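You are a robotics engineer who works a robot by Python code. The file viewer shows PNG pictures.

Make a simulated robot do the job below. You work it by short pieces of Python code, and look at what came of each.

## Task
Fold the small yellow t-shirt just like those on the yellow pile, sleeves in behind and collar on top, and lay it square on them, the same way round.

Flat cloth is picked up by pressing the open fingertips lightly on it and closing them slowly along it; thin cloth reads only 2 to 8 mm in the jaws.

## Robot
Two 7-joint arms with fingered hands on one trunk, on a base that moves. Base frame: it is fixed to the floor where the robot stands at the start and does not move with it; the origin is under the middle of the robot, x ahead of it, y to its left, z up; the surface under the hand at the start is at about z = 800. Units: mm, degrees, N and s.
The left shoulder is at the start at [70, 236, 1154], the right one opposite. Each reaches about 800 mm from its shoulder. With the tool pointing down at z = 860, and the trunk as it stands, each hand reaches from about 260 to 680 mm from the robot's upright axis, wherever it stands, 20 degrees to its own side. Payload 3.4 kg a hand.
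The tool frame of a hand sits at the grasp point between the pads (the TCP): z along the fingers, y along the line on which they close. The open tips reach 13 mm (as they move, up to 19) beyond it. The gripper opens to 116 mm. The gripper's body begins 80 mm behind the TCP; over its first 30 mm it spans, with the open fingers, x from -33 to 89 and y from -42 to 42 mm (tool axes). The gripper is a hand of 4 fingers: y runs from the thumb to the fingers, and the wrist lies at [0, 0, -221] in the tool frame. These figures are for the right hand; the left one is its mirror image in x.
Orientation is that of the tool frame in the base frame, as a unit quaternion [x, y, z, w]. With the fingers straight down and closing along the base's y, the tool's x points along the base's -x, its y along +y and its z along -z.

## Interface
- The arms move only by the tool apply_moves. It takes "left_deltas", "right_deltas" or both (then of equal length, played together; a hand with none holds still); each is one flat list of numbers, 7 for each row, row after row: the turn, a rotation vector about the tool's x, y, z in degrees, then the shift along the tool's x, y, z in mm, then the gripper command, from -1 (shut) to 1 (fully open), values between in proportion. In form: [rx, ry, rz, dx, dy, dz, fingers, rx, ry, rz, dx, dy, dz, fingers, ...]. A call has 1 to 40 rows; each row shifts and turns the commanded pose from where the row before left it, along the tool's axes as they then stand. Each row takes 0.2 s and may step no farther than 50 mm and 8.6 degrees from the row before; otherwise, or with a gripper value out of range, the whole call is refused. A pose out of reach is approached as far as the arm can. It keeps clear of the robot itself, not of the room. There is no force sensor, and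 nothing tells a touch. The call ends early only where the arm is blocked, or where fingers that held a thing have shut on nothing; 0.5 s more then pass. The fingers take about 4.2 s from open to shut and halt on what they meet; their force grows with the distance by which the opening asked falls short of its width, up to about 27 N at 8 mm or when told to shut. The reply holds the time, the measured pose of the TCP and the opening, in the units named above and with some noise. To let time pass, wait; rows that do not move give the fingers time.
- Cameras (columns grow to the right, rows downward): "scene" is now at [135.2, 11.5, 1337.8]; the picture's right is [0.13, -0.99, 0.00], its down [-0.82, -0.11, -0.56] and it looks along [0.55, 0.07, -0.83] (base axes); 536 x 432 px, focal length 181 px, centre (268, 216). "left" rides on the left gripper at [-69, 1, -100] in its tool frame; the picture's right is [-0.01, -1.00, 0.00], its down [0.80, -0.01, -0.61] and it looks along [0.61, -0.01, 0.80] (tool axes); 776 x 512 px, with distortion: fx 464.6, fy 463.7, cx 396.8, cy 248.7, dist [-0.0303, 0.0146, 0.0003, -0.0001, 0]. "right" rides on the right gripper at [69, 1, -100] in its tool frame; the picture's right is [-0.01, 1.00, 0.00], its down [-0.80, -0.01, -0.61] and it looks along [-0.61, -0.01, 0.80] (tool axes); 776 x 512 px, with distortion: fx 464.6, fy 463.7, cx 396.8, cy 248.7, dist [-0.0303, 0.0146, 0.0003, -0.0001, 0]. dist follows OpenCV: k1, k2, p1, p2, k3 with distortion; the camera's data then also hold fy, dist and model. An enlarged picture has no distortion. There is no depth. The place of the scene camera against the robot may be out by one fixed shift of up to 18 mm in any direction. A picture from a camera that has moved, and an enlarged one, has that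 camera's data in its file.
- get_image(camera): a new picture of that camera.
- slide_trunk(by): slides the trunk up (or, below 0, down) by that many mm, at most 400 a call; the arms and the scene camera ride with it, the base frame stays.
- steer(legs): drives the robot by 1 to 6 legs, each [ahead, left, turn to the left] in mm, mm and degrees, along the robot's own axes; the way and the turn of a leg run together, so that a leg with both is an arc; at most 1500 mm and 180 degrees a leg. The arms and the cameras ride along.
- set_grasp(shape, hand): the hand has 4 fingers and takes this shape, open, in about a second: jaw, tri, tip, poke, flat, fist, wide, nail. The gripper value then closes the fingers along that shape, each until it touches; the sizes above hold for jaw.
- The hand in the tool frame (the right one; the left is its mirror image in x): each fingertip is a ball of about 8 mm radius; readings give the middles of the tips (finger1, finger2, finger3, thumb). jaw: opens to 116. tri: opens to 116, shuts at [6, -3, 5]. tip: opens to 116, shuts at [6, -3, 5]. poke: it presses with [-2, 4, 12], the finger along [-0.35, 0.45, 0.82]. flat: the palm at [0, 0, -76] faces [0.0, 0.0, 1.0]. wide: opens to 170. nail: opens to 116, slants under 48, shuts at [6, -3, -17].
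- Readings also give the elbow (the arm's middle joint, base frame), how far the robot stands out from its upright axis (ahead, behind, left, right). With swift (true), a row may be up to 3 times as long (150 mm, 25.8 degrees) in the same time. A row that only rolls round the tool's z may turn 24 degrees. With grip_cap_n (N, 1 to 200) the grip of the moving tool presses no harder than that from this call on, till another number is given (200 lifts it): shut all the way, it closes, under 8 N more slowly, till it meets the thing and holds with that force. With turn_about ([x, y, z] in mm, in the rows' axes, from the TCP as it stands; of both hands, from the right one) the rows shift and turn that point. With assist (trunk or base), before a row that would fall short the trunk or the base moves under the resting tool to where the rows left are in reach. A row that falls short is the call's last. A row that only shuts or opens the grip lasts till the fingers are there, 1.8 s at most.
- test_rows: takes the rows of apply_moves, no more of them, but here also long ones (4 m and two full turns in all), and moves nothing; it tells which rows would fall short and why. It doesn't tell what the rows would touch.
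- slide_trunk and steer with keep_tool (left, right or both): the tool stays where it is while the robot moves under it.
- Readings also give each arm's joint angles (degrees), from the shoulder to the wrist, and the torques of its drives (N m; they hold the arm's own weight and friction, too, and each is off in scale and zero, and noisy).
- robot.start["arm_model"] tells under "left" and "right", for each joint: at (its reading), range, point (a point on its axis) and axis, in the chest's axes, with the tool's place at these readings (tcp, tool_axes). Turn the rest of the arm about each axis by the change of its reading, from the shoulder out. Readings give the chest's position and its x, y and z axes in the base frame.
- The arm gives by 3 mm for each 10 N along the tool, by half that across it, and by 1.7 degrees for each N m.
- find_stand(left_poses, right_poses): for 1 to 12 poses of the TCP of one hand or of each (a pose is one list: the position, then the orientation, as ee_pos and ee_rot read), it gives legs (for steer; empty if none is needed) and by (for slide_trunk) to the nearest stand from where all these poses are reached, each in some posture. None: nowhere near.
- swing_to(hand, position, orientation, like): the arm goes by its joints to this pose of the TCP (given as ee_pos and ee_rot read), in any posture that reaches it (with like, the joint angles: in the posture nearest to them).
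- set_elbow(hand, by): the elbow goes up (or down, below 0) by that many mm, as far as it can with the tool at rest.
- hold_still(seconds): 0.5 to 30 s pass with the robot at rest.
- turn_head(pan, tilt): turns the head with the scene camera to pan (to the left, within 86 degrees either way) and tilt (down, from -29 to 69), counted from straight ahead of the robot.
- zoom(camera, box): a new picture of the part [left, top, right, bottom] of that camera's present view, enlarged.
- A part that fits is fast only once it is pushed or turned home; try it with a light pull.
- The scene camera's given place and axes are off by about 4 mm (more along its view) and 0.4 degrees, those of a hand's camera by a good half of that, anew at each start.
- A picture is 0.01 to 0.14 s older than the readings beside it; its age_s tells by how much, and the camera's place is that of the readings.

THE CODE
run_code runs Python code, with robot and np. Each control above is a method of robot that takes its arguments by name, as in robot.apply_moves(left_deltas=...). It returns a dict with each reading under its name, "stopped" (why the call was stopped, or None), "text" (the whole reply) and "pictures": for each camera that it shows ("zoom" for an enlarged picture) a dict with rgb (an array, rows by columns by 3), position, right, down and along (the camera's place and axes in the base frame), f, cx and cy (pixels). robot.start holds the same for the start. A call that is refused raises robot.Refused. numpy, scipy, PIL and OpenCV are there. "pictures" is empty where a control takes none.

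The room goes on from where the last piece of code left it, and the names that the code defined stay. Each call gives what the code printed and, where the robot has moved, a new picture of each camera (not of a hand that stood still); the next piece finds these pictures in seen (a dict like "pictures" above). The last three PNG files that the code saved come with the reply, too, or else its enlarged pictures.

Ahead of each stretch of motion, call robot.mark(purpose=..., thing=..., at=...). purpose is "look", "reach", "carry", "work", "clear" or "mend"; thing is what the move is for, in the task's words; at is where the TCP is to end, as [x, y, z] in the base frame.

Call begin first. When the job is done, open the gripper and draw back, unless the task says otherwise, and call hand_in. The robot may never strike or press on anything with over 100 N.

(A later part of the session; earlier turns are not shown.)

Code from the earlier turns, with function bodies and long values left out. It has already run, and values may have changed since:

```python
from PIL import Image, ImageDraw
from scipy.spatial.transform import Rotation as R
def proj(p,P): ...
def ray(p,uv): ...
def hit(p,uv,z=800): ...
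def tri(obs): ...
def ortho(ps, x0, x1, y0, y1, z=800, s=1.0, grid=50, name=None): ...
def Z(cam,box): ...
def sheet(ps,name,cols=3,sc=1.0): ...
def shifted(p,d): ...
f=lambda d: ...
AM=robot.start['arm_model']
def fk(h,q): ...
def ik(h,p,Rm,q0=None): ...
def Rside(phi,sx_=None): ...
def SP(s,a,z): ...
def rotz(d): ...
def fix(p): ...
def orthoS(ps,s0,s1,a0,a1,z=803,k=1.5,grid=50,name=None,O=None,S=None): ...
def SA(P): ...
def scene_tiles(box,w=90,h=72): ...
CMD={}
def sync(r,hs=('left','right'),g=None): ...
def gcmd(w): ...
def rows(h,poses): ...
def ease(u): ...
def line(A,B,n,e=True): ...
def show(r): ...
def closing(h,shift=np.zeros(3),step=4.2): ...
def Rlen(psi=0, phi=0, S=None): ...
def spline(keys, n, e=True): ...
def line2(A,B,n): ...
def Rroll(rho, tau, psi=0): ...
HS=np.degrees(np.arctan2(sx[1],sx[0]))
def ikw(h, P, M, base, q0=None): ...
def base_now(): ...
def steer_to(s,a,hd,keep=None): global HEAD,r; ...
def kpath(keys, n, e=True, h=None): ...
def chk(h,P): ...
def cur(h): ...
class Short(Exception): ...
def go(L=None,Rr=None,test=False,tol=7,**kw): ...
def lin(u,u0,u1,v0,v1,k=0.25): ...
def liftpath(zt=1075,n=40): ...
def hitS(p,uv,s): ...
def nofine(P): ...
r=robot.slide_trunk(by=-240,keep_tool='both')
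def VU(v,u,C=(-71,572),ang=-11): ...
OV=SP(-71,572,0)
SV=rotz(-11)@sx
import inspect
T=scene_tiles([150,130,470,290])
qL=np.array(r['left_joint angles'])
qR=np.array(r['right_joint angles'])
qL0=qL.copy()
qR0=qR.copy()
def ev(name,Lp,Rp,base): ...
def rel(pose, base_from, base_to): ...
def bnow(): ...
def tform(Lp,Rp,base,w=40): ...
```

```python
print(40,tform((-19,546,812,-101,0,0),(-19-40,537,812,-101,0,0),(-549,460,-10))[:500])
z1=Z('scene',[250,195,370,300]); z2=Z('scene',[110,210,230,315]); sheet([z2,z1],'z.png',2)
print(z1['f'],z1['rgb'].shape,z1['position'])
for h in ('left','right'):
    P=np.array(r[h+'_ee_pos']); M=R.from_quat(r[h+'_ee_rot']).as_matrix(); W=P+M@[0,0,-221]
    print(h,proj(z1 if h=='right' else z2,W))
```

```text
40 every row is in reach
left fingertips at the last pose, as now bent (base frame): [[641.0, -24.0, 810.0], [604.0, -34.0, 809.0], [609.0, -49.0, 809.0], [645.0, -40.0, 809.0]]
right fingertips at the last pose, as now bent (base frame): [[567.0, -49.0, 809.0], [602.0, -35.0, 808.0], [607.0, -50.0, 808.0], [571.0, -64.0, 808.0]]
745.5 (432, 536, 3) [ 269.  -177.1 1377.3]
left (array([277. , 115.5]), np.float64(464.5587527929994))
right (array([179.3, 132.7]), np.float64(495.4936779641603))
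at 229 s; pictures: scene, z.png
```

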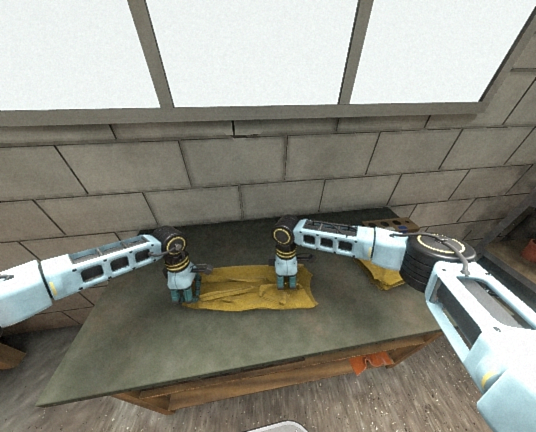

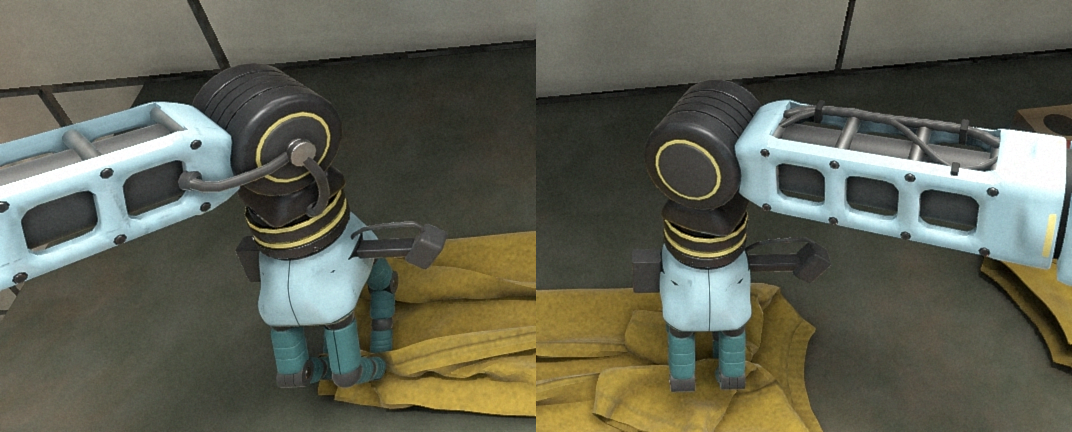

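```python
h='right'; P=np.array(r[h+'_ee_pos']); M=R.from_quat(r[h+'_ee_rot']).as_matrix()
zz=fix(Z('scene',[262,215,322,295])) ; I=Image.fromarray(zz['rgb']); D=ImageDraw.Draw(I)
print(I.size)
for x in (-60,-33,0,33,60,89):
    for z_ in (-80,-110,-140):
        uv,_=proj(zz,P+M@[x,0,z_]); D.ellipse([uv[0]-2,uv[1]-2,uv[0]+2,uv[1]+2],fill=(255,0,0))
I.resize((I.width*2,I.height*2)).save('z.png')
def segd(a,b,c,d):
    t=np.linspace(0,1,25); A=a+(b-a)*t[:,None]; B=c+(d-c)*t[:,None]
    return np.linalg.norm(A[:,None]-B[None],axis=2).min()
def ev(name,Lp,Rp,base):
    o=[]; E={}; W={}; Tt={}
    B=rotz(HS+base[2]); O=SP(base[0],base[1],base[3])+B@np.array([3.4,0,0])
    for h,pp,q0 in (('left',Lp,qL0),('right',Rp,qR0)):
        P=SP(*pp[:3]); M=Rroll(*pp[3:6])
        q,e,el=ikw(h,P,M,base,q0); E[h]=O+B@el; W[h]=P+M@[0,0,-221]; Tt[h]=P
        rg=np.array(AM[h]['range']); mg=np.minimum(q-rg[:,0],rg[:,1]-q)
        o.append(f"{h[0]} e{e:3.0f} q2 {q[1]:.0f} q4 {q[3]:.0f} q6 {q[5]:.0f} m{mg.min():.0f}@{mg.argmin()+1}")
    Bi=B.T; lat=[(Bi@(Tt[h]-O))[1] for h in ('left','right')]
    print(name,np.round(base),' | '.join(o),'fore gap %.0f'%segd(E['left'],W['left'],E['right'],W['right']),'Lfore-Rhand %.0f'%segd(E['left'],W['left'],W['right'],Tt['right']),'y',np.round(lat))
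for hd,a in ((0,530),(-10,450),(-10,480),(-20,380),(-20,410),(-30,300)):
    ev('grasp',(-10,546,812,-101,0,0),(-133,535,812,-101,0,0),(-549,a,hd,1164))
```

```text
(536, 432)
grasp [-549  530    0 1164] l e  0 q2 -2 q4 50 q6 75 m21@2 | r e  0 q2 18 q4 94 q6 -82 m33@6 fore gap 86 Lfore-Rhand 86 y [-16.  -5.]
grasp [-549  450  -10 1164] l e  0 q2 -0 q4 49 q6 75 m23@2 | r e  0 q2 18 q4 93 q6 -81 m34@6 fore gap 96 Lfore-Rhand 96 y [ -1. -11.]
grasp [-549  480  -10 1164] l e  0 q2 7 q4 58 q6 74 m30@2 | r e  0 q2 13 q4 89 q6 -82 m33@6 fore gap 99 Lfore-Rhand 99 y [29. 18.]
grasp [-549  380  -20 1164] l e  0 q2 3 q4 48 q6 74 m26@2 | r e  0 q2 15 q4 87 q6 -80 m35@6 fore gap 103 Lfore-Rhand 103 y [28. -3.]
grasp [-549  410  -20 1164] l e  0 q2 10 q4 59 q6 74 m33@2 | r e  0 q2 10 q4 84 q6 -81 m33@2 fore gap 107 Lfore-Rhand 107 y [57. 25.]
grasp [-549  300  -30 1164] l e  0 q2 1 q4 37 q6 75 m24@2 | r e  0 q2 10 q4 76 q6 -79 m33@2 fore gap 104 Lfore-Rhand 104 y [56.  4.]
at 229 s; pictures: z.png
```

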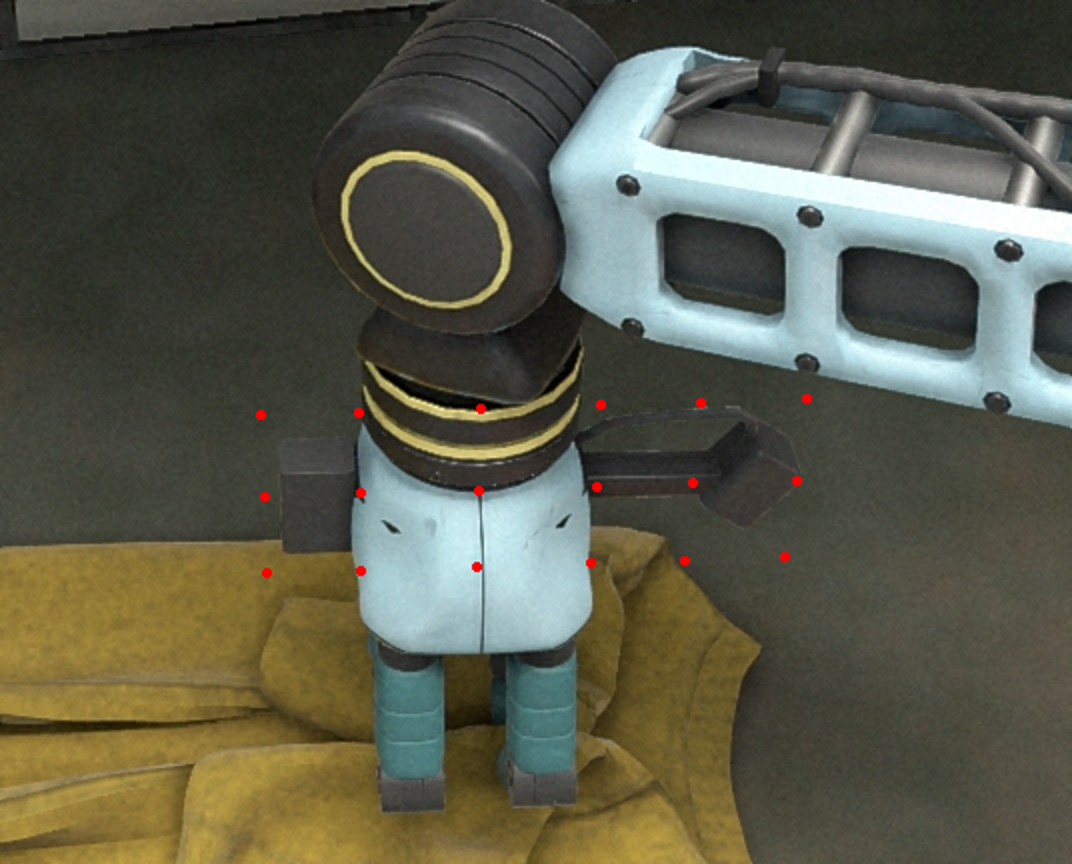

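```python
B1=(-555,460,-10)
Pw,Mw=rel((0,480,900,-101,0,0),B1,bnow()); sw,aw,_=SA(Pw); print(sw,aw)
l0=cur('left'); r0=cur('right')
def opening(h,w1,n):
    p_,M_,w0=CMD[h]; return [(p_,M_,w0+(w1-w0)*(i/n)) for i in range(1,n+1)]
Lo=[(CMD['left'][0],CMD['left'][1],w_) for w_ in (14,19,24,29,30)]
Ro=[(CMD['right'][0],CMD['right'][1],w_) for w_ in (14,19,24,29,30)]
L=Lo+kpath([(0,l0[0],l0[1],l0[2],-191,-8,0,30),(0.22,l0[0]+1,l0[1],866,-187,-7,0,31),(0.6,-25,215,893,-141,-3,0,38),(1,sw,aw,900,-92.7,0,0,42)],22)
Rr=Ro+kpath([(0,r0[0],r0[1],r0[2],-11,-8,0,30),(0.22,r0[0]+1,r0[1],868,-14,-7,0,31),(0.6,-98,505,893,-57,-3,0,38),(1,-125,535,895,-101,0,0,42)],22)
chk('left',L); chk('right',Rr)
robot.mark(purpose='clear',thing='near flap of the small yellow t-shirt',at=[float(x) for x in Rr[-1][0]])
go(L,Rr)
T=scene_tiles([170,210,340,320])
orthoS(T,-140,140,-470,60,z=808,k=2.4,name='o1.png',O=OV,S=SV,grid=25)
```

```text
2.509734705659227 260.83972636363933
left 27 max turn 8.9 max step 10.6
right 27 max turn 8.4 max step 8.5
Traceback (most recent call last):
  File "code77", line 12, in <module>
    go(L,Rr)
    ~~^^^^^^
  File "code35", line 15, in go
    _go(L,Rr,**kw)
    ~~~^^^^^^^^^^^
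  File "code11", line 34, in go
    r=robot.apply_moves(**a,**kw)
Refused: row 16 steps farther than a row can; nothing moved
at 229 s; pictures: scene
```

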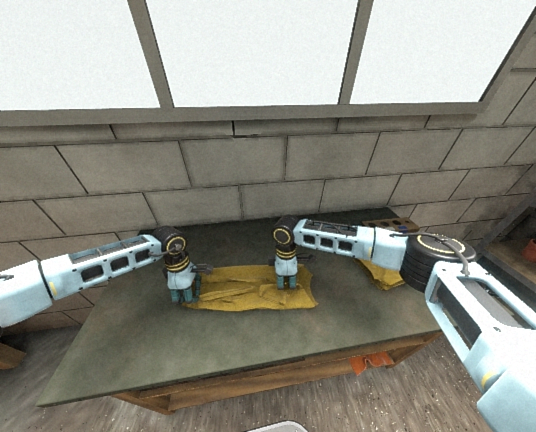

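```python
L=Lo+kpath([(0,l0[0],l0[1],l0[2],-191,-8,0,30),(0.22,l0[0]+1,l0[1],866,-187,-7,0,31),(0.6,-25,215,893,-141,-3,0,38),(1,sw,aw,900,-92.7,0,0,42)],24)
Rr=Ro+kpath([(0,r0[0],r0[1],r0[2],-11,-8,0,30),(0.22,r0[0]+1,r0[1],868,-14,-7,0,31),(0.6,-98,505,893,-57,-3,0,38),(1,-125,535,895,-101,0,0,42)],24)
chk('left',L); chk('right',Rr)
go(L,Rr)
T=scene_tiles([170,210,340,320])
orthoS(T,-140,140,-470,60,z=808,k=2.4,name='o1.png',O=OV,S=SV,grid=25)
```

```text
left 29 max turn 8.2 max step 9.7
right 29 max turn 7.8 max step 7.8
stopped None t 236.3
left SA [  2.1 260.  899.2] err [-0.4 -0.8 -0.8] rot [-0.   0.1 -0.4] w 41.0
   tips [[-19.4, 29.4, 4.2], [19.1, 28.0, 4.0], [19.0, -29.6, 3.7], [-19.4, -27.9, 5.0]] tipz [887.  887.2 887.5 886.2]
   q [92.0, 18.9, -101.0, 71.5, -84.9, 80.7, -38.6] tau [12.76, -0.12, 4.66, -0.17, 0.07, -0.21, 0.06]
right SA [-124.7  536.   894.2] err [ 0.3  1.  -0.8] rot [ 0.1  0.  -0. ] w 39.5
   tips [[19.2, 27.6, 5.2], [-19.2, 27.8, 4.5], [-19.7, -29.0, 5.4], [19.1, -28.9, 4.7]] tipz [880.9 881.6 880.9 881.6]
   q [80.5, 55.4, -87.8, 114.3, 82.6, -87.1, -21.8] tau [9.74, -0.17, 5.9, 0.53, 0.02, -0.13, -0.05]
at 236 s; pictures: scene, right, left, o1.png
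```

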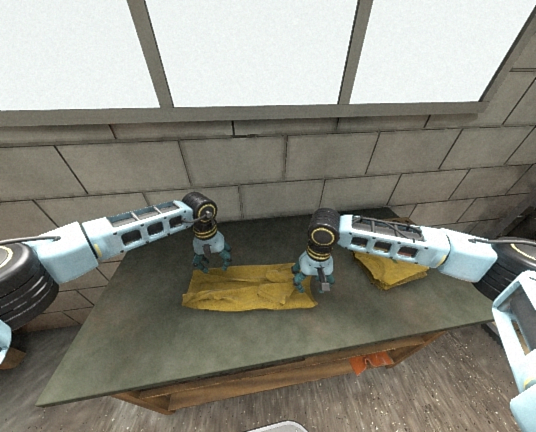

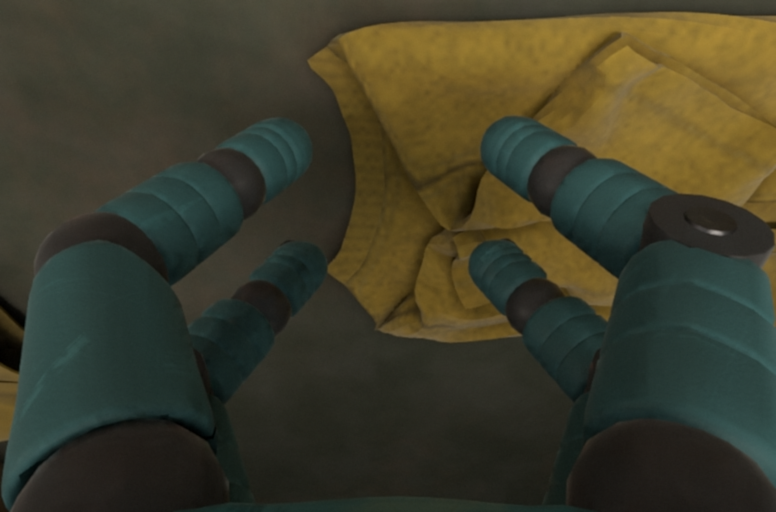

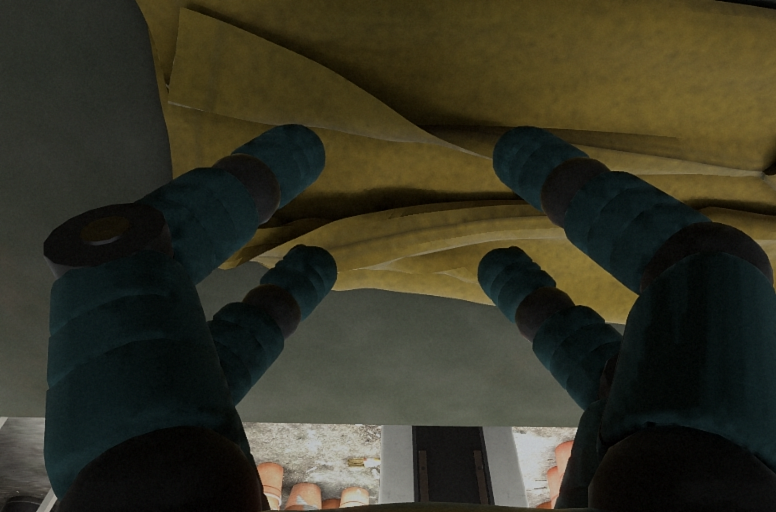

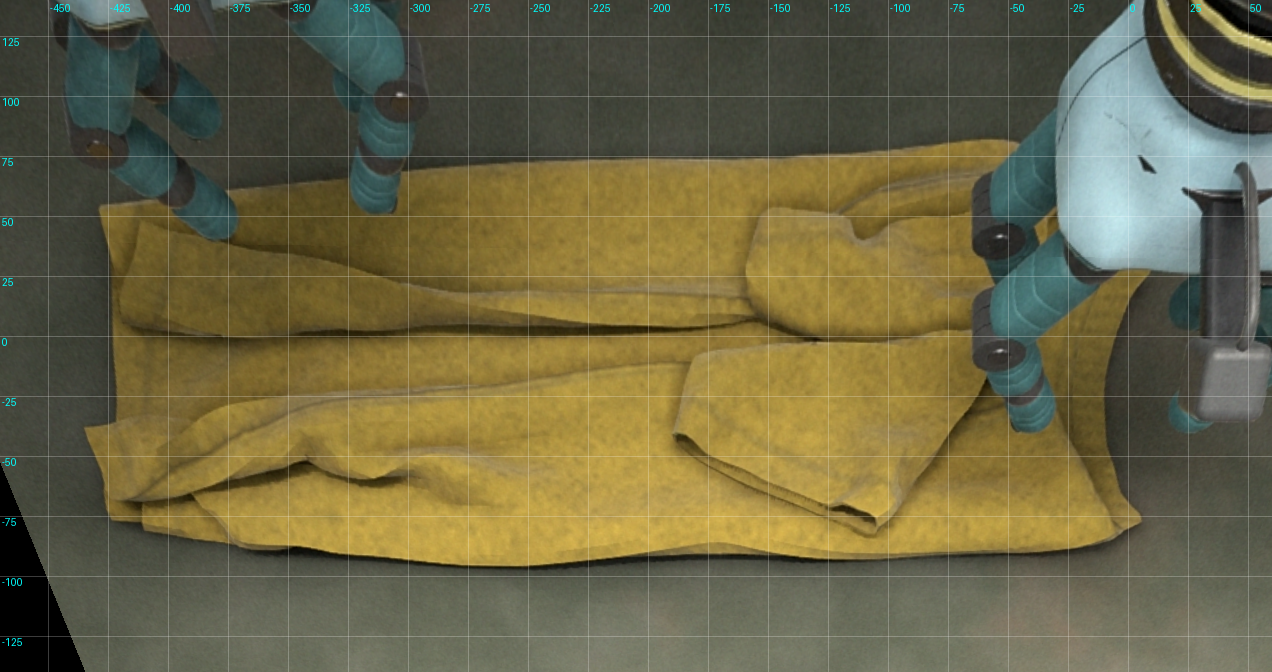

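```python
robot.mark(purpose='reach',thing='shoulders of the small yellow t-shirt',at=[float(x) for x in SP(-15,546,812)])
steer_to(*B1,keep='right')
pl=robot.get_image(camera='left')['pictures']['left']; pr=robot.get_image(camera='right')['pictures']['right']
A=orthoS([pl],-120,120,-200,50,z=808,k=3,O=OV,S=SV,grid=25); B=orthoS([pr],-120,120,-200,50,z=808,k=3,O=OV,S=SV,grid=25)
I=Image.new('RGB',(A.width*2,A.height)); I.paste(A,(0,0)); I.paste(B,(A.width,0)); I.save('o2.png')
```

```text
base [-555.   461.2    0. ] -10.170839572071216
stopped None t 239.9
left SA [ -0.6 481.1 899.2] err [ -3.1 220.3  -0.8] rot [-0.   0.1  8.1] w 41.0
   tips [[-19.4, 29.4, 4.2], [19.1, 28.0, 4.0], [19.0, -29.6, 3.7], [-19.4, -27.9, 5.0]] tipz [887.  887.2 887.5 886.2]
   q [92.0, 18.9, -101.0, 71.5, -84.9, 80.7, -38.5] tau [12.3, -0.58, 4.77, -0.77, 0.11, -0.24, 0.01]
right SA [-124.8  537.   894.3] err [ 0.2  2.  -0.7] rot [0.5 0.  0.5] w 39.5
   tips [[19.2, 27.6, 5.2], [-19.2, 27.8, 4.5], [-19.7, -29.0, 5.4], [19.1, -28.9, 4.7]] tipz [880.9 881.6 881.1 881.8]
   q [81.0, 16.4, -88.3, 93.7, 81.1, -90.1, -11.6] tau [11.55, -0.58, 6.13, 0.67, 0.03, -0.07, -0.07]
at 240 s; pictures: scene, left, o2.png
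```

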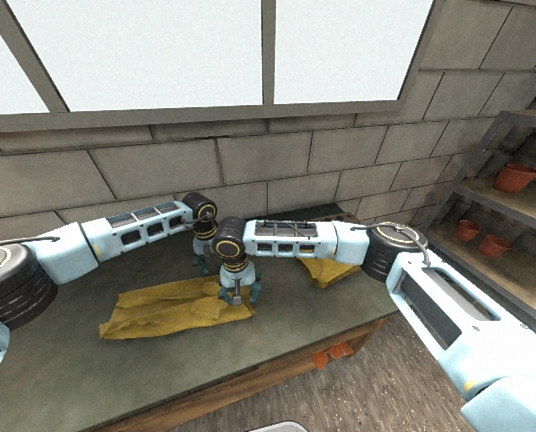

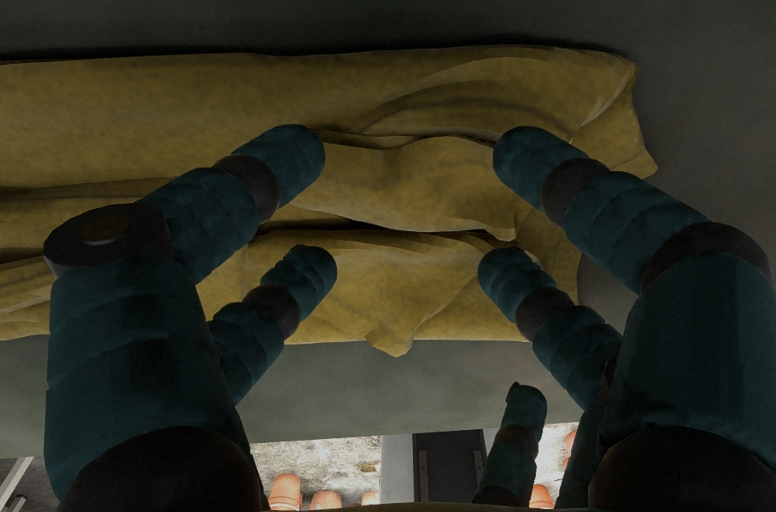

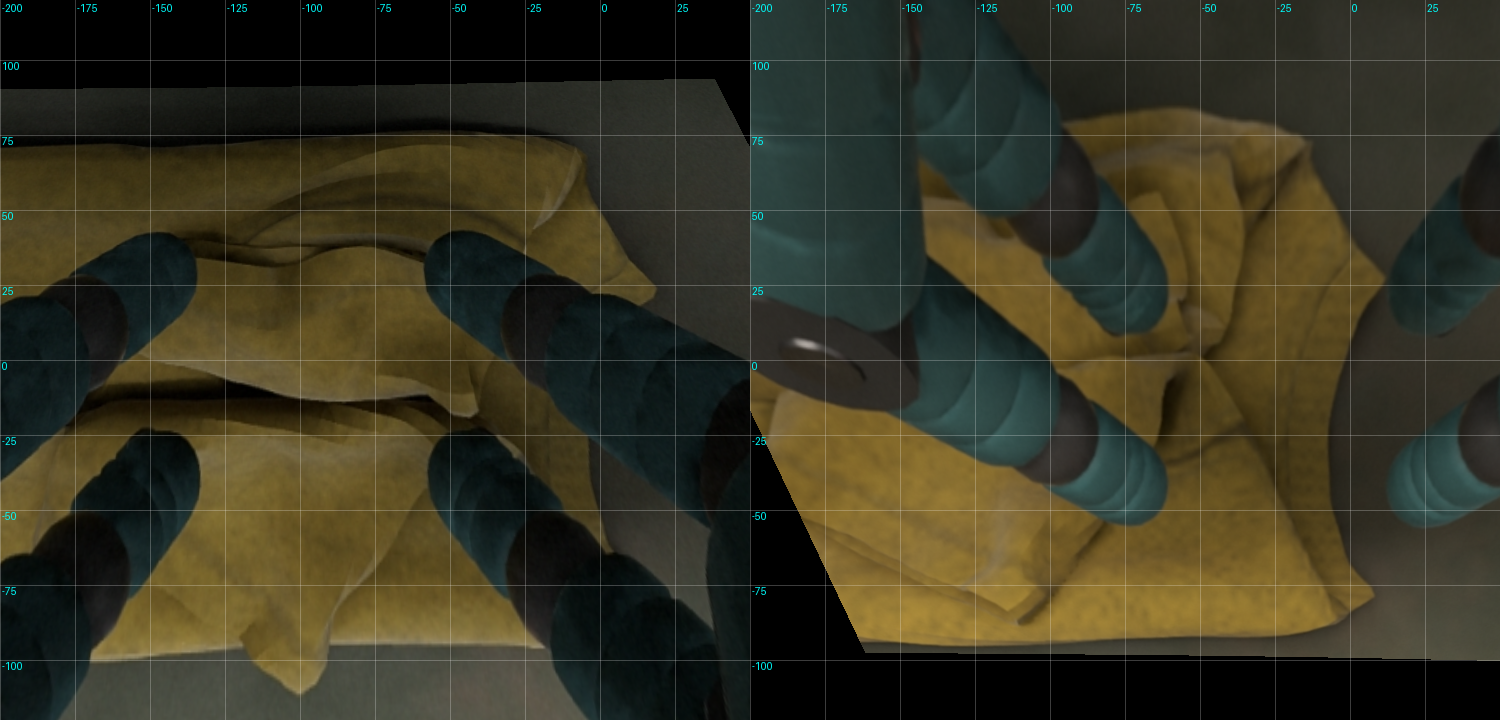

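```python
def gam(p,g=0.6):
    q=dict(p); q['rgb']=(255*(p['rgb']/255.)**g).astype(np.uint8); return q
zl=Z('left',[380,20,700,232]); zr=Z('right',[290,190,560,368]); zr2=Z('right',[290,0,620,218])
sheet([gam(zl),gam(zr,0.8),gam(zr2,0.8)],'z.png',2)
```

```text
at 240 s; pictures: z.png
```

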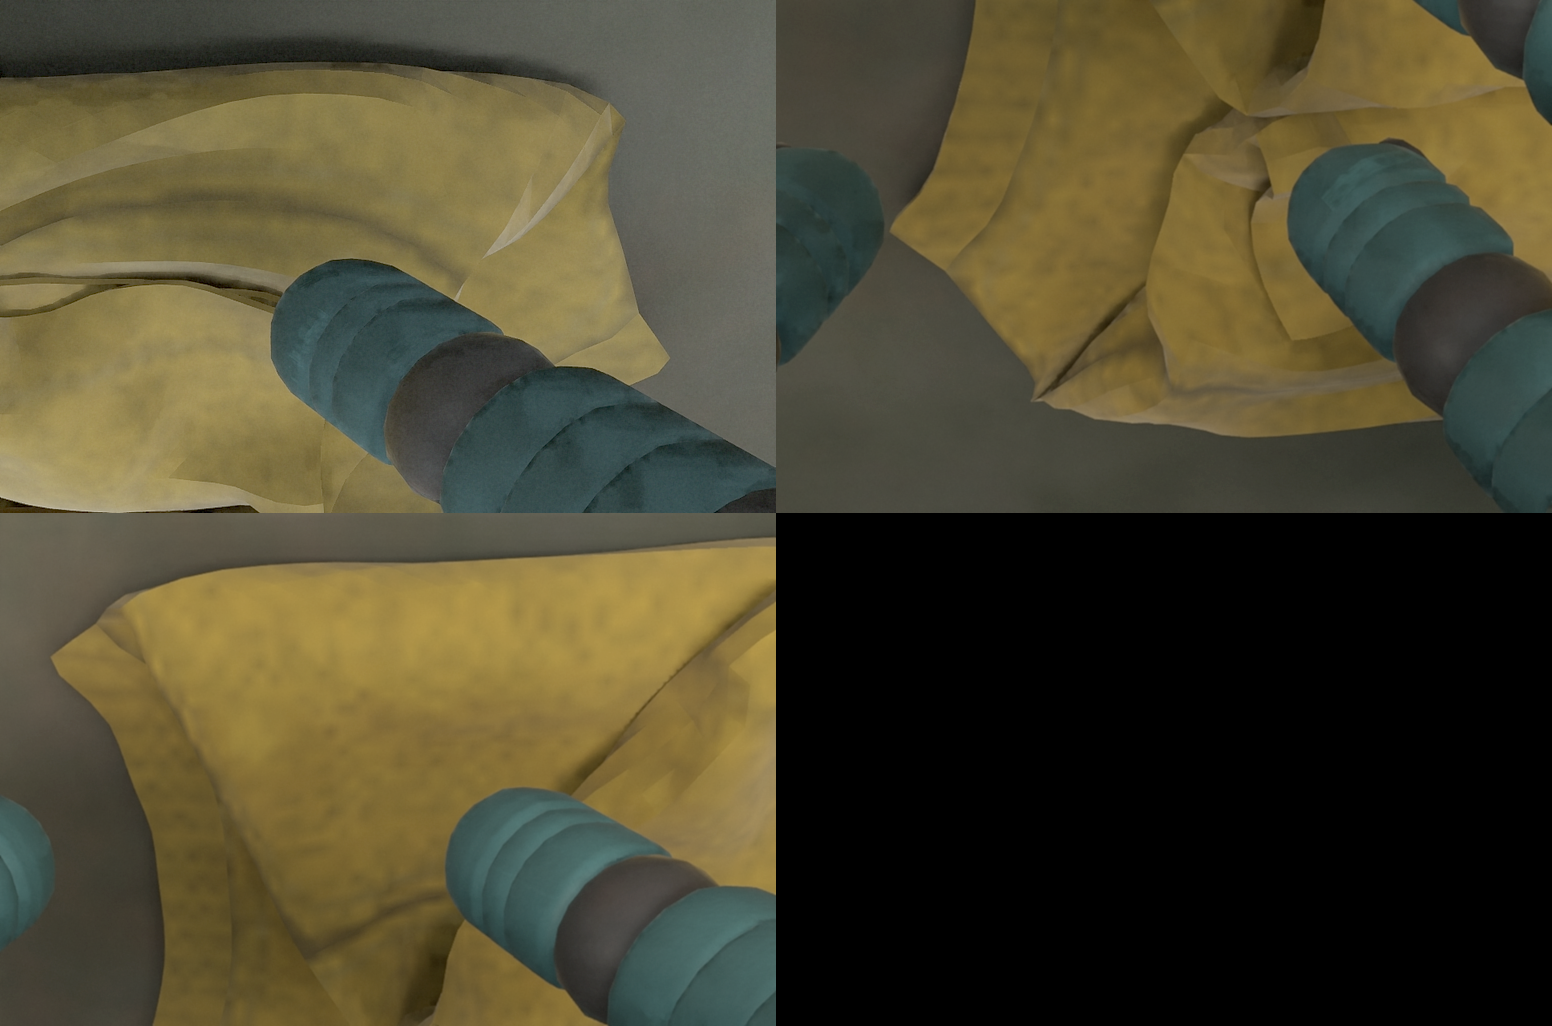

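```python
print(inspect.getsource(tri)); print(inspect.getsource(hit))
def toVU(P):
    d=np.array(P)-OV; A_=np.array([SV[1],-SV[0],0]); return np.round([d@SV,d@A_,P[2]],1)
for nm,a_,b_ in (('far corner',(617,115),(257,400)),('far collar pt',(668,358),(115,232)),('seam',(487,257),(370,282))):
    o=tri([zl,zr],[a_,b_]) if len(inspect.signature(tri).parameters)==2 else tri(zl,a_,zr,b_)
    print(nm,o, toVU(o[0] if isinstance(o,tuple) else o))
for nm,uv in (('near corner',(110,92)),('near collar pt',(52,145)),('near seam mid',(215,270)),('near seam/armhole',(305,438)),('sleeve edge',(560,275)),('edge',(450,48))):
    print(nm,toVU(hit(zr2,uv,806)),toVU(hit(zr2,uv,812)))
```

```text
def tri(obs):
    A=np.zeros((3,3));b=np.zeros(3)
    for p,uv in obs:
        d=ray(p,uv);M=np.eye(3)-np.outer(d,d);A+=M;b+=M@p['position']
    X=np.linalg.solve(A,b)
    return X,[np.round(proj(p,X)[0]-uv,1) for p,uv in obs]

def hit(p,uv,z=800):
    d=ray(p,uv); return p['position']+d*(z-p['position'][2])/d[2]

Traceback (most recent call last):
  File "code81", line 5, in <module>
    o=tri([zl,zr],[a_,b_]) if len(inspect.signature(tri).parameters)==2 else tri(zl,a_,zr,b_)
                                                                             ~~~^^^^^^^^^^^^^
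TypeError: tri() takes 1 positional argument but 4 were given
at 240 s; pictures: none, as the robot has not moved
```

```python
for nm,a_,b_ in (('far corner',(617,115),(257,400)),('far collar pt',(668,358),(115,232)),('seam',(487,257),(370,282))):
    o=tri([(zl,np.array(a_)),(zr,np.array(b_))])
    print(nm,o[1], toVU(o[0]))
for nm,uv in (('near corner',(110,92)),('near collar pt',(52,145)),('near seam mid',(215,270)),('near seam/armhole',(305,438)),('sleeve edge',(560,275)),('edge',(450,48))):
    print(nm,toVU(hit(zr2,uv,806)),toVU(hit(zr2,uv,812)))
for nm,uv in (('far corner',(617,115)),('cp',(668,358)),('seam',(487,257)),('edge',(350,66)),('sleeve edge',(200,272))):
    print('L',nm,toVU(hit(zl,uv,806)),toVU(hit(zl,uv,816)))
for nm,uv in (('far corner',(257,400)),('cp',(115,232)),('seam',(370,282)),('flap edge',(410,150)),('ridge',(395,390)),('sleeve corner',(515,338))):
    print('R',nm,toVU(hit(zr,uv,806)),toVU(hit(zr,uv,816)))
```

```text
far corner [array([-16.2,   2.3]), array([-10.5,   5.7])] [ 69.8 -10.9 812. ]
far collar pt [array([-15.2,   0.5]), array([-12.4,   6.8])] [ 26.1  13.1 811.8]
seam [array([-40. ,   7.3]), array([-32.4,  15.1])] [ 43.1 -29.1 809.3]
near corner [-86.1  -2.3 806. ] [-87.4  -3.1 812. ]
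near collar pt [-77.9   8.2 806. ] [-79.5   7.1 812. ]
near seam mid [-56.  -18.4 806. ] [-58.3 -18.6 812. ]
near seam/armhole [-21.3 -35.  806. ] [-24.8 -34.8 812. ]
sleeve edge [-54.2 -80.4 806. ] [-56.6 -78.7 812. ]
edge [-91.8 -57.1 806. ] [-93.  -56.1 812. ]
L far corner [ 68.6  -5.3 806. ] [ 71.4 -10.4 816. ]
L cp [ 23.3  19.7 806. ] [ 28.4  13.3 816. ]
L seam [ 43.3 -20.8 806. ] [ 47.3 -25.1 816. ]
L edge [ 75.8 -52.  806. ] [ 78.2 -54.6 816. ]
L sleeve edge [ 39.6 -73.1 806. ] [ 43.9 -74.7 816. ]
R far corner [ 74.7 -12.6 806. ] [ 63.9 -13.3 816. ]
R cp [ 29.4  12.  806. ] [ 21.1   9.9 816. ]
R seam [ 42.3 -35.3 806. ] [ 33.3 -34.9 816. ]
R flap edge [ 11.2 -42.  806. ] [  3.8 -41.2 816. ]
R ridge [ 72.  -40.8 806. ] [ 61.3 -40.1 816. ]
R sleeve corner [ 57.4 -64.  806. ] [ 47.6 -62.1 816. ]
at 240 s; pictures: none, as the robot has not moved
```

```python
from scipy.spatial import cKDTree
def handpts(h,w=12):
    # spheres (x,y,z,r) in the tool frame, right hand; left mirrored in x
    S=[]
    for x in (-19,19):
        for sg in (-1,1):
            y0=8+w/2
            for t in np.linspace(0,1,4): S.append((x,sg*(y0+(max(46,y0+18)-y0)*t),5-38*t,9+3*t))
            for t in np.linspace(0,1,4): S.append((x,sg*(max(46,y0+18)*(1-t)+30*t),-33-45*t,12))
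    for x in (-20,0,20):
        for y in (-29,-10,10,29):
            for z_ in (-90,-110): S.append((x,y,z_,14))
    for z_ in (-135,-150,-165,-180): S.append((0,0,z_,35))
    S.append((0,0,-221,45))
    for x in (-38,-47):
        for z_ in (-102,-118): S.append((x,0,z_,12))
    for x in (45,60,75): S.append((x,0,-105,16))
    S=np.array(S,float)
    if h=='left': S[:,0]*=-1
    return S
def gap(Lp,Rp):
    A=handpts('left',Lp[2]); B=handpts('right',Rp[2])
    a=Lp[0]+A[:,:3]@Lp[1].T; b=Rp[0]+B[:,:3]@Rp[1].T
    return (np.linalg.norm(a[:,None]-b[None],axis=2)-A[:,3][:,None]-B[:,3][None]).min()
def pose(s,a,z,rho,tau,psi,w): return (SP(s,a,z),Rroll(rho,tau,psi),w)
FAR=VU(35.3,-22.4); NEAR=VU(-62.7,-30.7); print(FAR,NEAR)
# check the sense of the yaw: tips in the strip frame
for h,c,rho in (('left',FAR,-101+27.6),('right',NEAR,-101-9)):
    P,M,_=pose(c[0],c[1],812,rho,0,0,28)
    print(h,[toVU(P+M@np.array([x,y,5]))[:2] for x in (-19,19) for y in (-22,22)])
for tau in (0,10,15,20):
    print(tau,[round(gap(pose(FAR[0],FAR[1],812,rho,0,0,28),pose(NEAR[0],NEAR[1],815,-110,tau,0,12)),1) for rho in (-73.4,-101,-128)])
def PF(w_,d,C=(-72.5,766.5),ang=6.5):
    t=np.radians(ang); return (C[0]+w_*np.cos(t)+d*np.sin(t), C[1]-w_*np.sin(t)+d*np.cos(t))
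ev('grasp',(*FAR,812,-73.4,0,0),(*NEAR,812,-110,0,0),(-555,461,-10,1164))
ev('grasp',(*FAR,812,-73.4,0,0),(*NEAR,815,-110,15,0),(-555,461,-10,1164))
for hd,a in ((0,640),(0,690),(-10,570),(-10,620),(-20,500),(-20,550)):
    for psi in (-20,-35):
        ev('final %d'%psi,(*PF(47,10),862,-105,0,psi),(*PF(-51,10),862,-80,15,psi),(-565,a,hd,1164))
```

```text
(np.float64(-32.074438927862865), np.float64(556.7471086275643)) (np.float64(-126.69018824410863), np.float64(529.9003214580474))
left [array([ 62.3, -11.7]), array([ 41.9, -50.7]), array([28.7,  5.9]), array([  8.3, -33.1])]
right [array([-47.4,  -6. ]), array([-40.5, -49.5]), array([-84.9, -11.9]), array([-78. , -55.4])]
0 [np.float64(0.1), np.float64(-18.4), np.float64(-1.2)]
10 [np.float64(10.6), np.float64(-0.2), np.float64(13.3)]
15 [np.float64(17.5), np.float64(8.7), np.float64(21.4)]
20 [np.float64(21.7), np.float64(18.1), np.float64(30.3)]
grasp [-555  461  -10 1164] l e  0 q2 2 q4 56 q6 74 m25@2 | r e  0 q2 14 q4 88 q6 -82 m33@6 fore gap 71 Lfore-Rhand 71 y [-3.  7.]
grasp [-555  461  -10 1164] l e  0 q2 2 q4 56 q6 74 m25@2 | r e  0 q2 19 q4 102 q6 -80 m35@6 fore gap 121 Lfore-Rhand 121 y [-3.  7.]
final -20 [-565  640    0 1164] l e  0 q2 -10 q4 41 q6 66 m13@2 | r e  0 q2 32 q4 112 q6 -96 m19@6 fore gap 123 Lfore-Rhand 123 y [-131. -142.]
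final -35 [-565  640    0 1164] l e  0 q2 2 q4 53 q6 56 m25@2 | r e  0 q2 20 q4 103 q6 -105 m10@6 fore gap 125 Lfore-Rhand 125 y [-131. -142.]
final -20 [-565  690    0 1164] l e  0 q2 3 q4 56 q6 66 m26@2 | r e  0 q2 22 q4 105 q6 -97 m18@6 fore gap 127 Lfore-Rhand 127 y [-81. -92.]
final -35 [-565  690    0 1164] l e  0 q2 12 q4 63 q6 56 m35@2 | r e  0 q2 10 q4 95 q6 -106 m9@6 fore gap 125 Lfore-Rhand 125 y [-81. -92.]
final -20 [-565  570  -10 1164] l e  0 q2 -6 q4 42 q6 64 m17@2 | r e  0 q2 31 q4 108 q6 -91 m24@6 fore gap 134 Lfore-Rhand 134 y [-104. -132.]
final -35 [-565  570  -10 1164] l e  0 q2 6 q4 57 q6 52 m29@2 | r e  0 q2 19 q4 101 q6 -100 m15@6 fore gap 138 Lfore-Rhand 138 y [-104. -132.]
final -20 [-565  620  -10 1164] l e  0 q2 7 q4 59 q6 63 m30@2 | r e  0 q2 22 q4 103 q6 -92 m23@6 fore gap 139 Lfore-Rhand 139 y [-55. -83.]
final -35 [-565  620  -10 1164] l e  0 q2 17 q4 69 q6 51 m40@2 | r e  0 q2 10 q4 95 q6 -102 m13@6 fore gap 139 Lfore-Rhand 139 y [-55. -83.]
final -20 [-565  500  -20 1164] l e  0 q2 -5 q4 38 q6 63 m18@2 | r e  0 q2 28 q4 100 q6 -84 m31@6 fore gap 139 Lfore-Rhand 139 y [ -70. -114.]
final -35 [-565  500  -20 1164] l e  0 q2 10 q4 57 q6 49 m33@2 | r e  0 q2 17 q4 96 q6 -93 m22@6 fore gap 145 Lfore-Rhand 145 y [ -70. -114.]
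final -20 [-565  550  -20 1164] l e  0 q2 10 q4 59 q6 62 m33@2 | r e  0 q2 20 q4 98 q6 -87 m28@6 fore gap 146 Lfore-Rhand 146 y [-23. -67.]
final -35 [-565  550  -20 1164] l e  0 q2 21 q4 70 q6 48 m44@2 | r e  0 q2 9 q4 92 q6 -96 m19@6 fore gap 147 Lfore-Rhand 147 y [-23. -67.]
at 240 s; pictures: none, as the robot has not moved
```

```python
ims=[]
for h,p_ in (('left',pl),('right',pr)):
    P=np.array(r[h+'_ee_pos']); M=R.from_quat(r[h+'_ee_rot']).as_matrix()
    zz=gam(Z(h,[230,80,580,311]),0.6); I=Image.fromarray(zz['rgb']); D=ImageDraw.Draw(I)
    for t in r[h+'_fingertips']:
        uv,d=proj(zz,P+M@np.array(t)); rr=8*zz['f']/d
        D.ellipse([uv[0]-rr,uv[1]-rr,uv[0]+rr,uv[1]+rr],outline=(255,0,0))
    ims.append(I)
I=Image.new('RGB',(ims[0].width*2,ims[0].height)); I.paste(ims[0],(0,0)); I.paste(ims[1],(ims[0].width,0)); I.save('z.png')
```

```text
at 240 s; pictures: z.png
```

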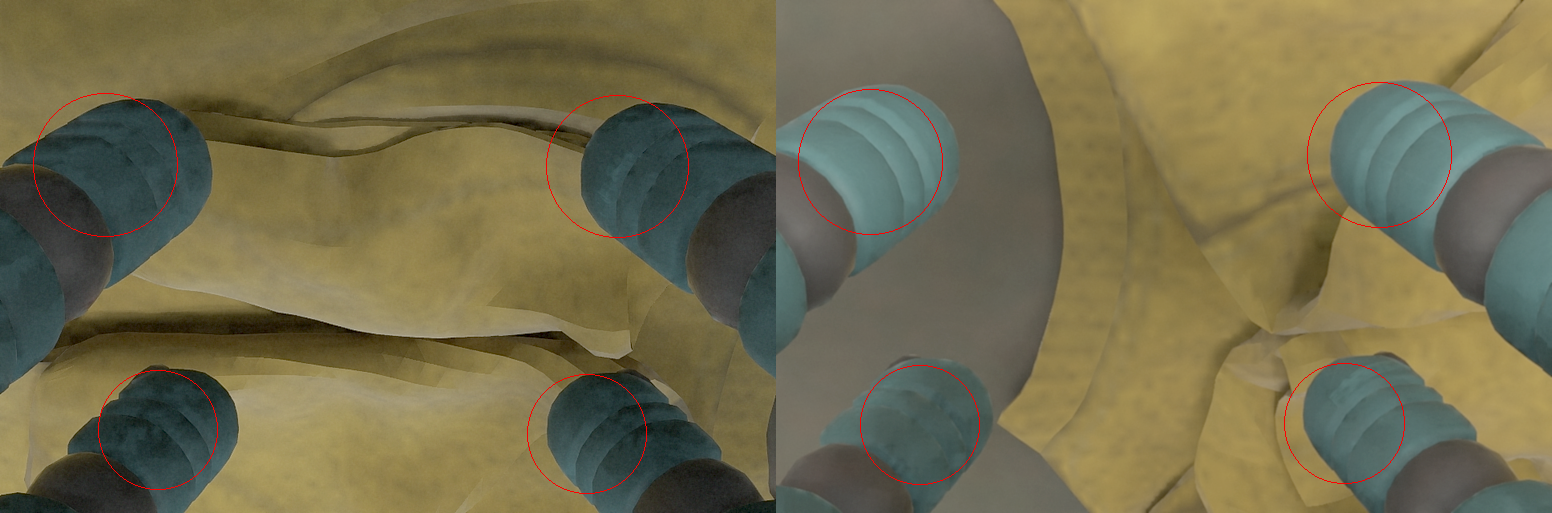

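```python
FAR=VU(35,-23.4); NEAR=VU(-62.7,-28.7); FH=VU(60,-26)
l0=cur('left'); r0=cur('right')
L=kpath([(0,*l0,-101,0,0,42),(0.6,FH[0]+4,FH[1]-14,872,-83,0,0,33),(1,*FH,852,-73.4,0,0,29)],12)
Rr=kpath([(0,*r0,-101,0,0,42),(0.6,*NEAR,840,-93,0,0,31),(1,*NEAR,812.8,-92,0,0,29)],12)
print([round(gap(a_,b_)) for a_,b_ in zip(L,Rr)]); chk('left',L); chk('right',Rr)
robot.mark(purpose='reach',thing='near shoulder of the small yellow t-shirt',at=[float(x) for x in Rr[-1][0]])
go(L,Rr)
```

```text
[36, 31, 25, 14, 9, 10, 14, 18, 23, 23, 22, 21]
left 12 max turn 3.1 max step 11.9
right 12 max turn 1.5 max step 9.2
stopped None t 242.9
left SA [ -7.4 559.  852.2] err [-0.3  1.1  0.2] rot [ 0.  0. -0.] w 30.4
   tips [[-19.1, 22.8, 4.8], [18.8, 21.7, 4.7], [19.3, -23.1, 4.7], [-19.3, -22.6, 3.6]] tipz [839.4 839.5 839.5 840.6]
   q [85.7, 1.2, -102.3, 52.0, -85.8, 77.5, -12.3] tau [12.4, -1.22, 3.8, -0.6, 0.11, -0.18, 0.0]
right SA [-126.5  531.6  816. ] err [ 0.6 -0.3  3.2] rot [-0.4  0.1 -0. ] w 28.5
   tips [[19.0, 22.4, 4.0], [-19.2, 21.6, 3.7], [-19.1, -22.2, 5.1], [19.6, -21.7, 5.8]] tipz [804.2 804.4 802.7 802.1]
   q [73.8, 14.7, -93.5, 88.9, 74.4, -81.9, -22.5] tau [7.75, -0.38, 2.9, 0.79, -0.07, -0.39, 0.02]
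at 243 s; pictures: scene, right, left
```

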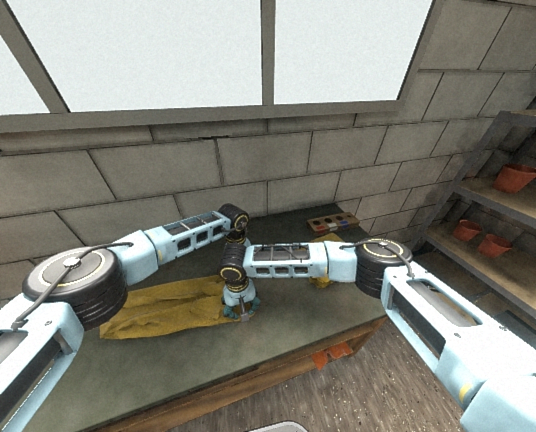

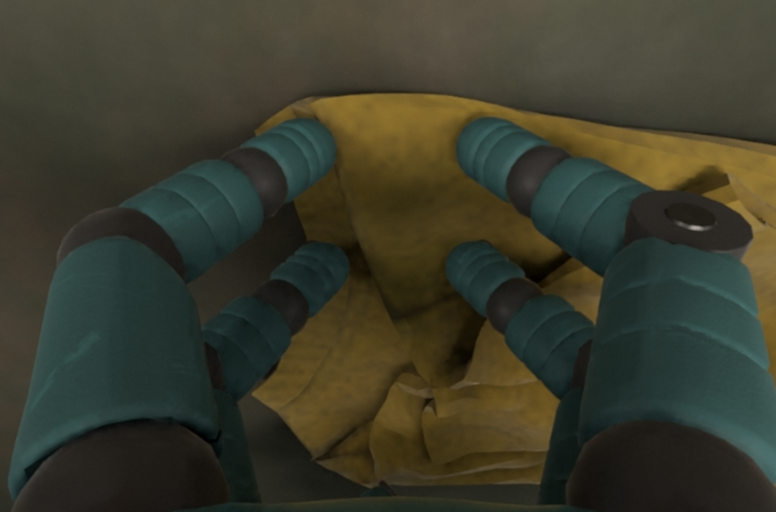

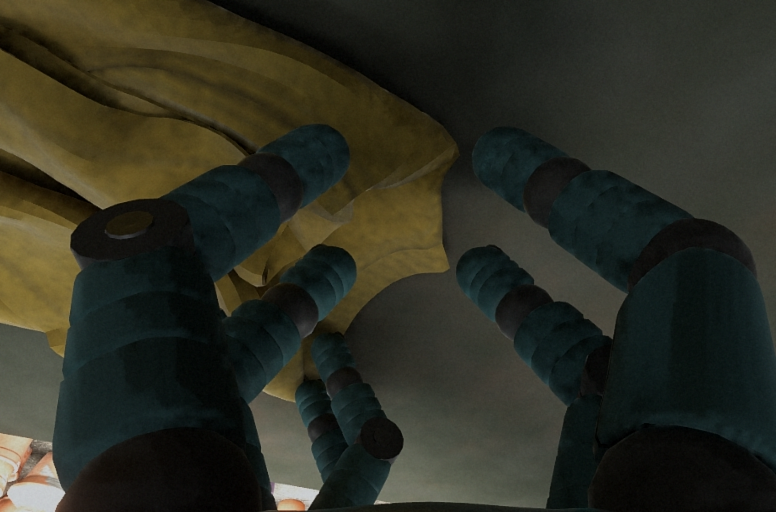

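```python
UV_=np.array([SV[1],-SV[0],0])
go(None,closing('right',shift=UV_*4))
```

```text
stopped None t 246.1
left SA [ -6.9 558.7 852.1] err [0.2 0.7 0.1] rot [ 0.  0. -0.] w 30.4
   tips [[-19.1, 22.8, 4.8], [18.8, 21.7, 4.7], [19.3, -23.1, 4.7], [-19.3, -22.6, 3.6]] tipz [839.3 839.4 839.4 840.5]
   q [85.8, 1.2, -102.3, 52.1, -85.8, 77.5, -12.3] tau [12.77, -0.88, 3.71, -0.21, 0.11, -0.2, 0.08]
right SA [-127.8  534.7  814.2] err [ 0.  -1.1  1.4] rot [-0.3 -0.1 -0.1] w 12.2
   tips [[19.3, 7.0, 2.1], [-18.9, 8.0, 1.5], [-18.5, -7.3, 2.3], [19.2, -9.7, 2.1]] tipz [804.1 804.8 803.9 804. ]
   q [73.7, 15.4, -93.6, 89.7, 74.1, -81.8, -22.4] tau [10.11, 0.61, 3.79, 0.86, -0.01, -0.73, 0.02]
at 246 s; pictures: scene, right
```

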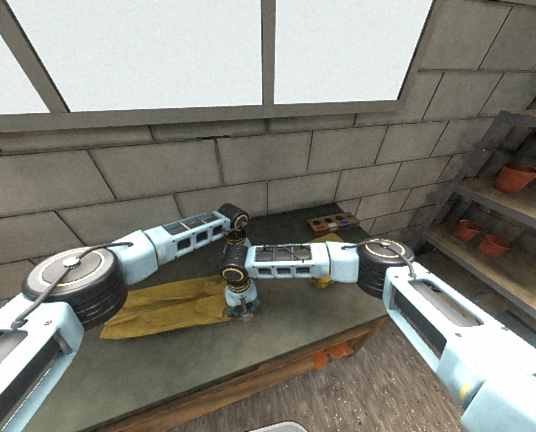

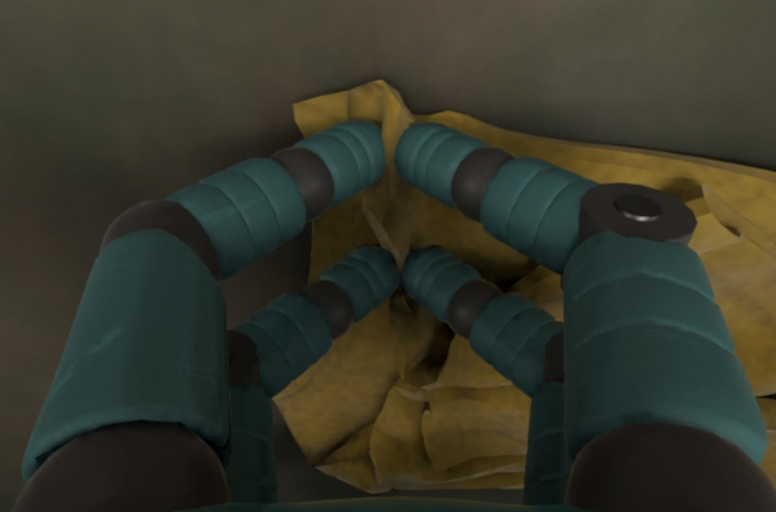

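```python
pl=robot.get_image(camera='left')['pictures']['left']; pr=robot.get_image(camera='right')['pictures']['right']
A=orthoS([gam(pl)],-110,100,-110,40,z=807,k=4,O=OV,S=SV,grid=10); B=orthoS([gam(pr,0.8)],-110,100,-110,40,z=807,k=4,O=OV,S=SV,grid=10)
I=Image.new('RGB',(A.width*2,A.height)); I.paste(A,(0,0)); I.paste(B,(A.width,0)); I.save('o2.png')
```

```text
at 246 s; pictures: o2.png
```

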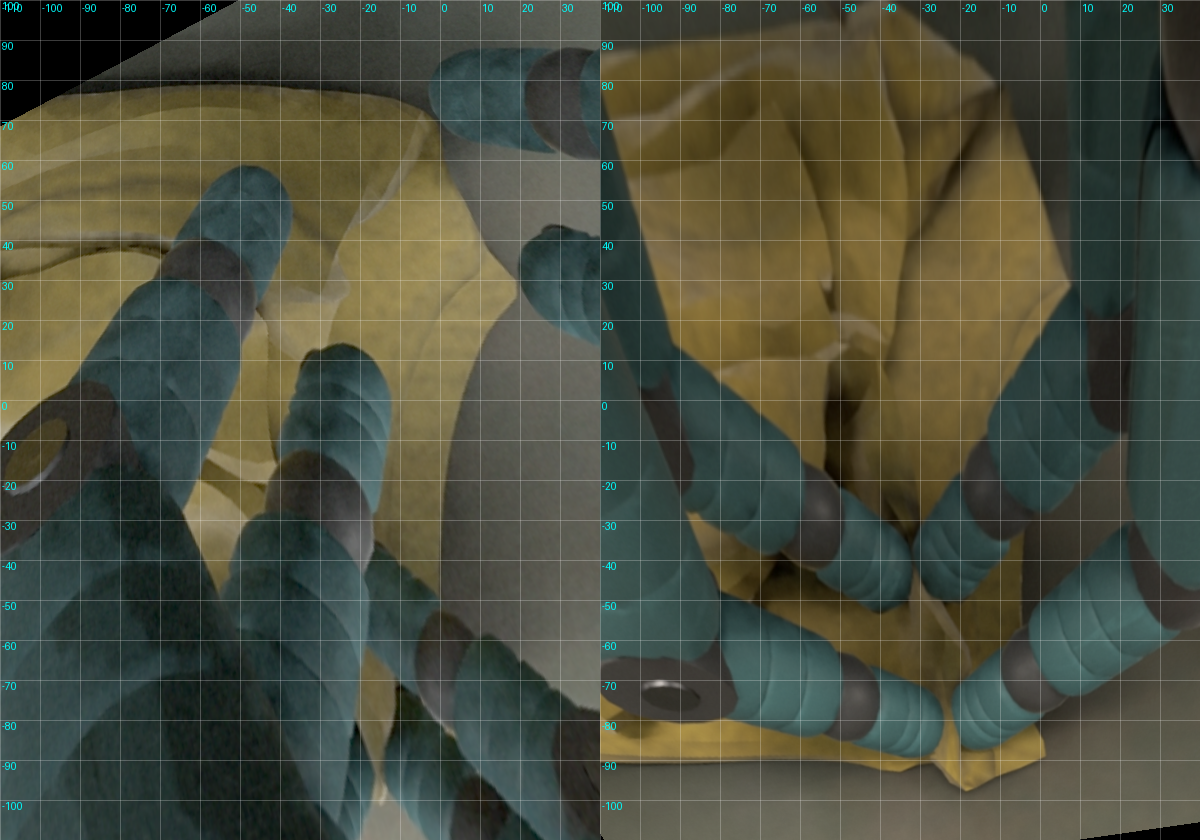

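```python
FAR=VU(37,-27.5)
l0=cur('left'); r0=cur('right')
L=kpath([(0,*l0,-73.4,0,0,29),(0.3,l0[0]-3,l0[1]-1,848,-75,0,0,30),(0.7,FAR[0]+1,FAR[1],830,-80.5,0,0,31),(1,*FAR,812.8,-81,0,0,31)],11)
Rr=kpath([(0,*r0,-92,0,0,0),(0.55,r0[0]-2,r0[1],820,-92,15,0,0),(1,r0[0]-2.5,r0[1],821.5,-92,18,0,0)],11)
print([round(gap(a_,b_)) for a_,b_ in zip(L,Rr)]); chk('left',L); chk('right',Rr)
robot.mark(purpose='reach',thing='far shoulder of the small yellow t-shirt',at=[float(x) for x in L[-1][0]])
go(L,Rr)
```

```text
[25, 29, 32, 35, 32, 25, 21, 22, 23, 23, 23]
left 11 max turn 2.1 max step 9.5
right 11 max turn 3.1 max step 1.5
stopped None t 249.4
left SA [-29.3 552.9 816.8] err [0.2 0.9 4. ] rot [-0.2 -0.1 -0. ] w 30.7
   tips [[-19.1, 22.9, 4.4], [18.9, 23.7, 5.2], [19.3, -23.1, 4.7], [-18.9, -23.9, 5.0]] tipz [804.5 803.7 804.  803.7]
   q [82.9, 3.8, -104.5, 58.6, -88.5, 73.7, -15.3] tau [8.4, -1.24, 2.0, -0.4, 0.11, -0.49, -0.03]
right SA [-130.2  536.5  821.3] err [ 0.1  0.7 -0.2] rot [-0.1 -0.1 -0.1] w 12.0
   tips [[19.3, 7.0, 2.1], [-18.9, 8.0, 1.5], [-18.5, -7.3, 2.3], [19.2, -9.7, 2.1]] tipz [805.4 817.8 816.8 805.2]
   q [75.3, 20.9, -99.5, 106.6, 54.2, -76.9, -6.3] tau [10.34, -0.31, 5.75, 0.93, -0.19, -0.14, -0.08]
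at 250 s; pictures: scene, right, left
```

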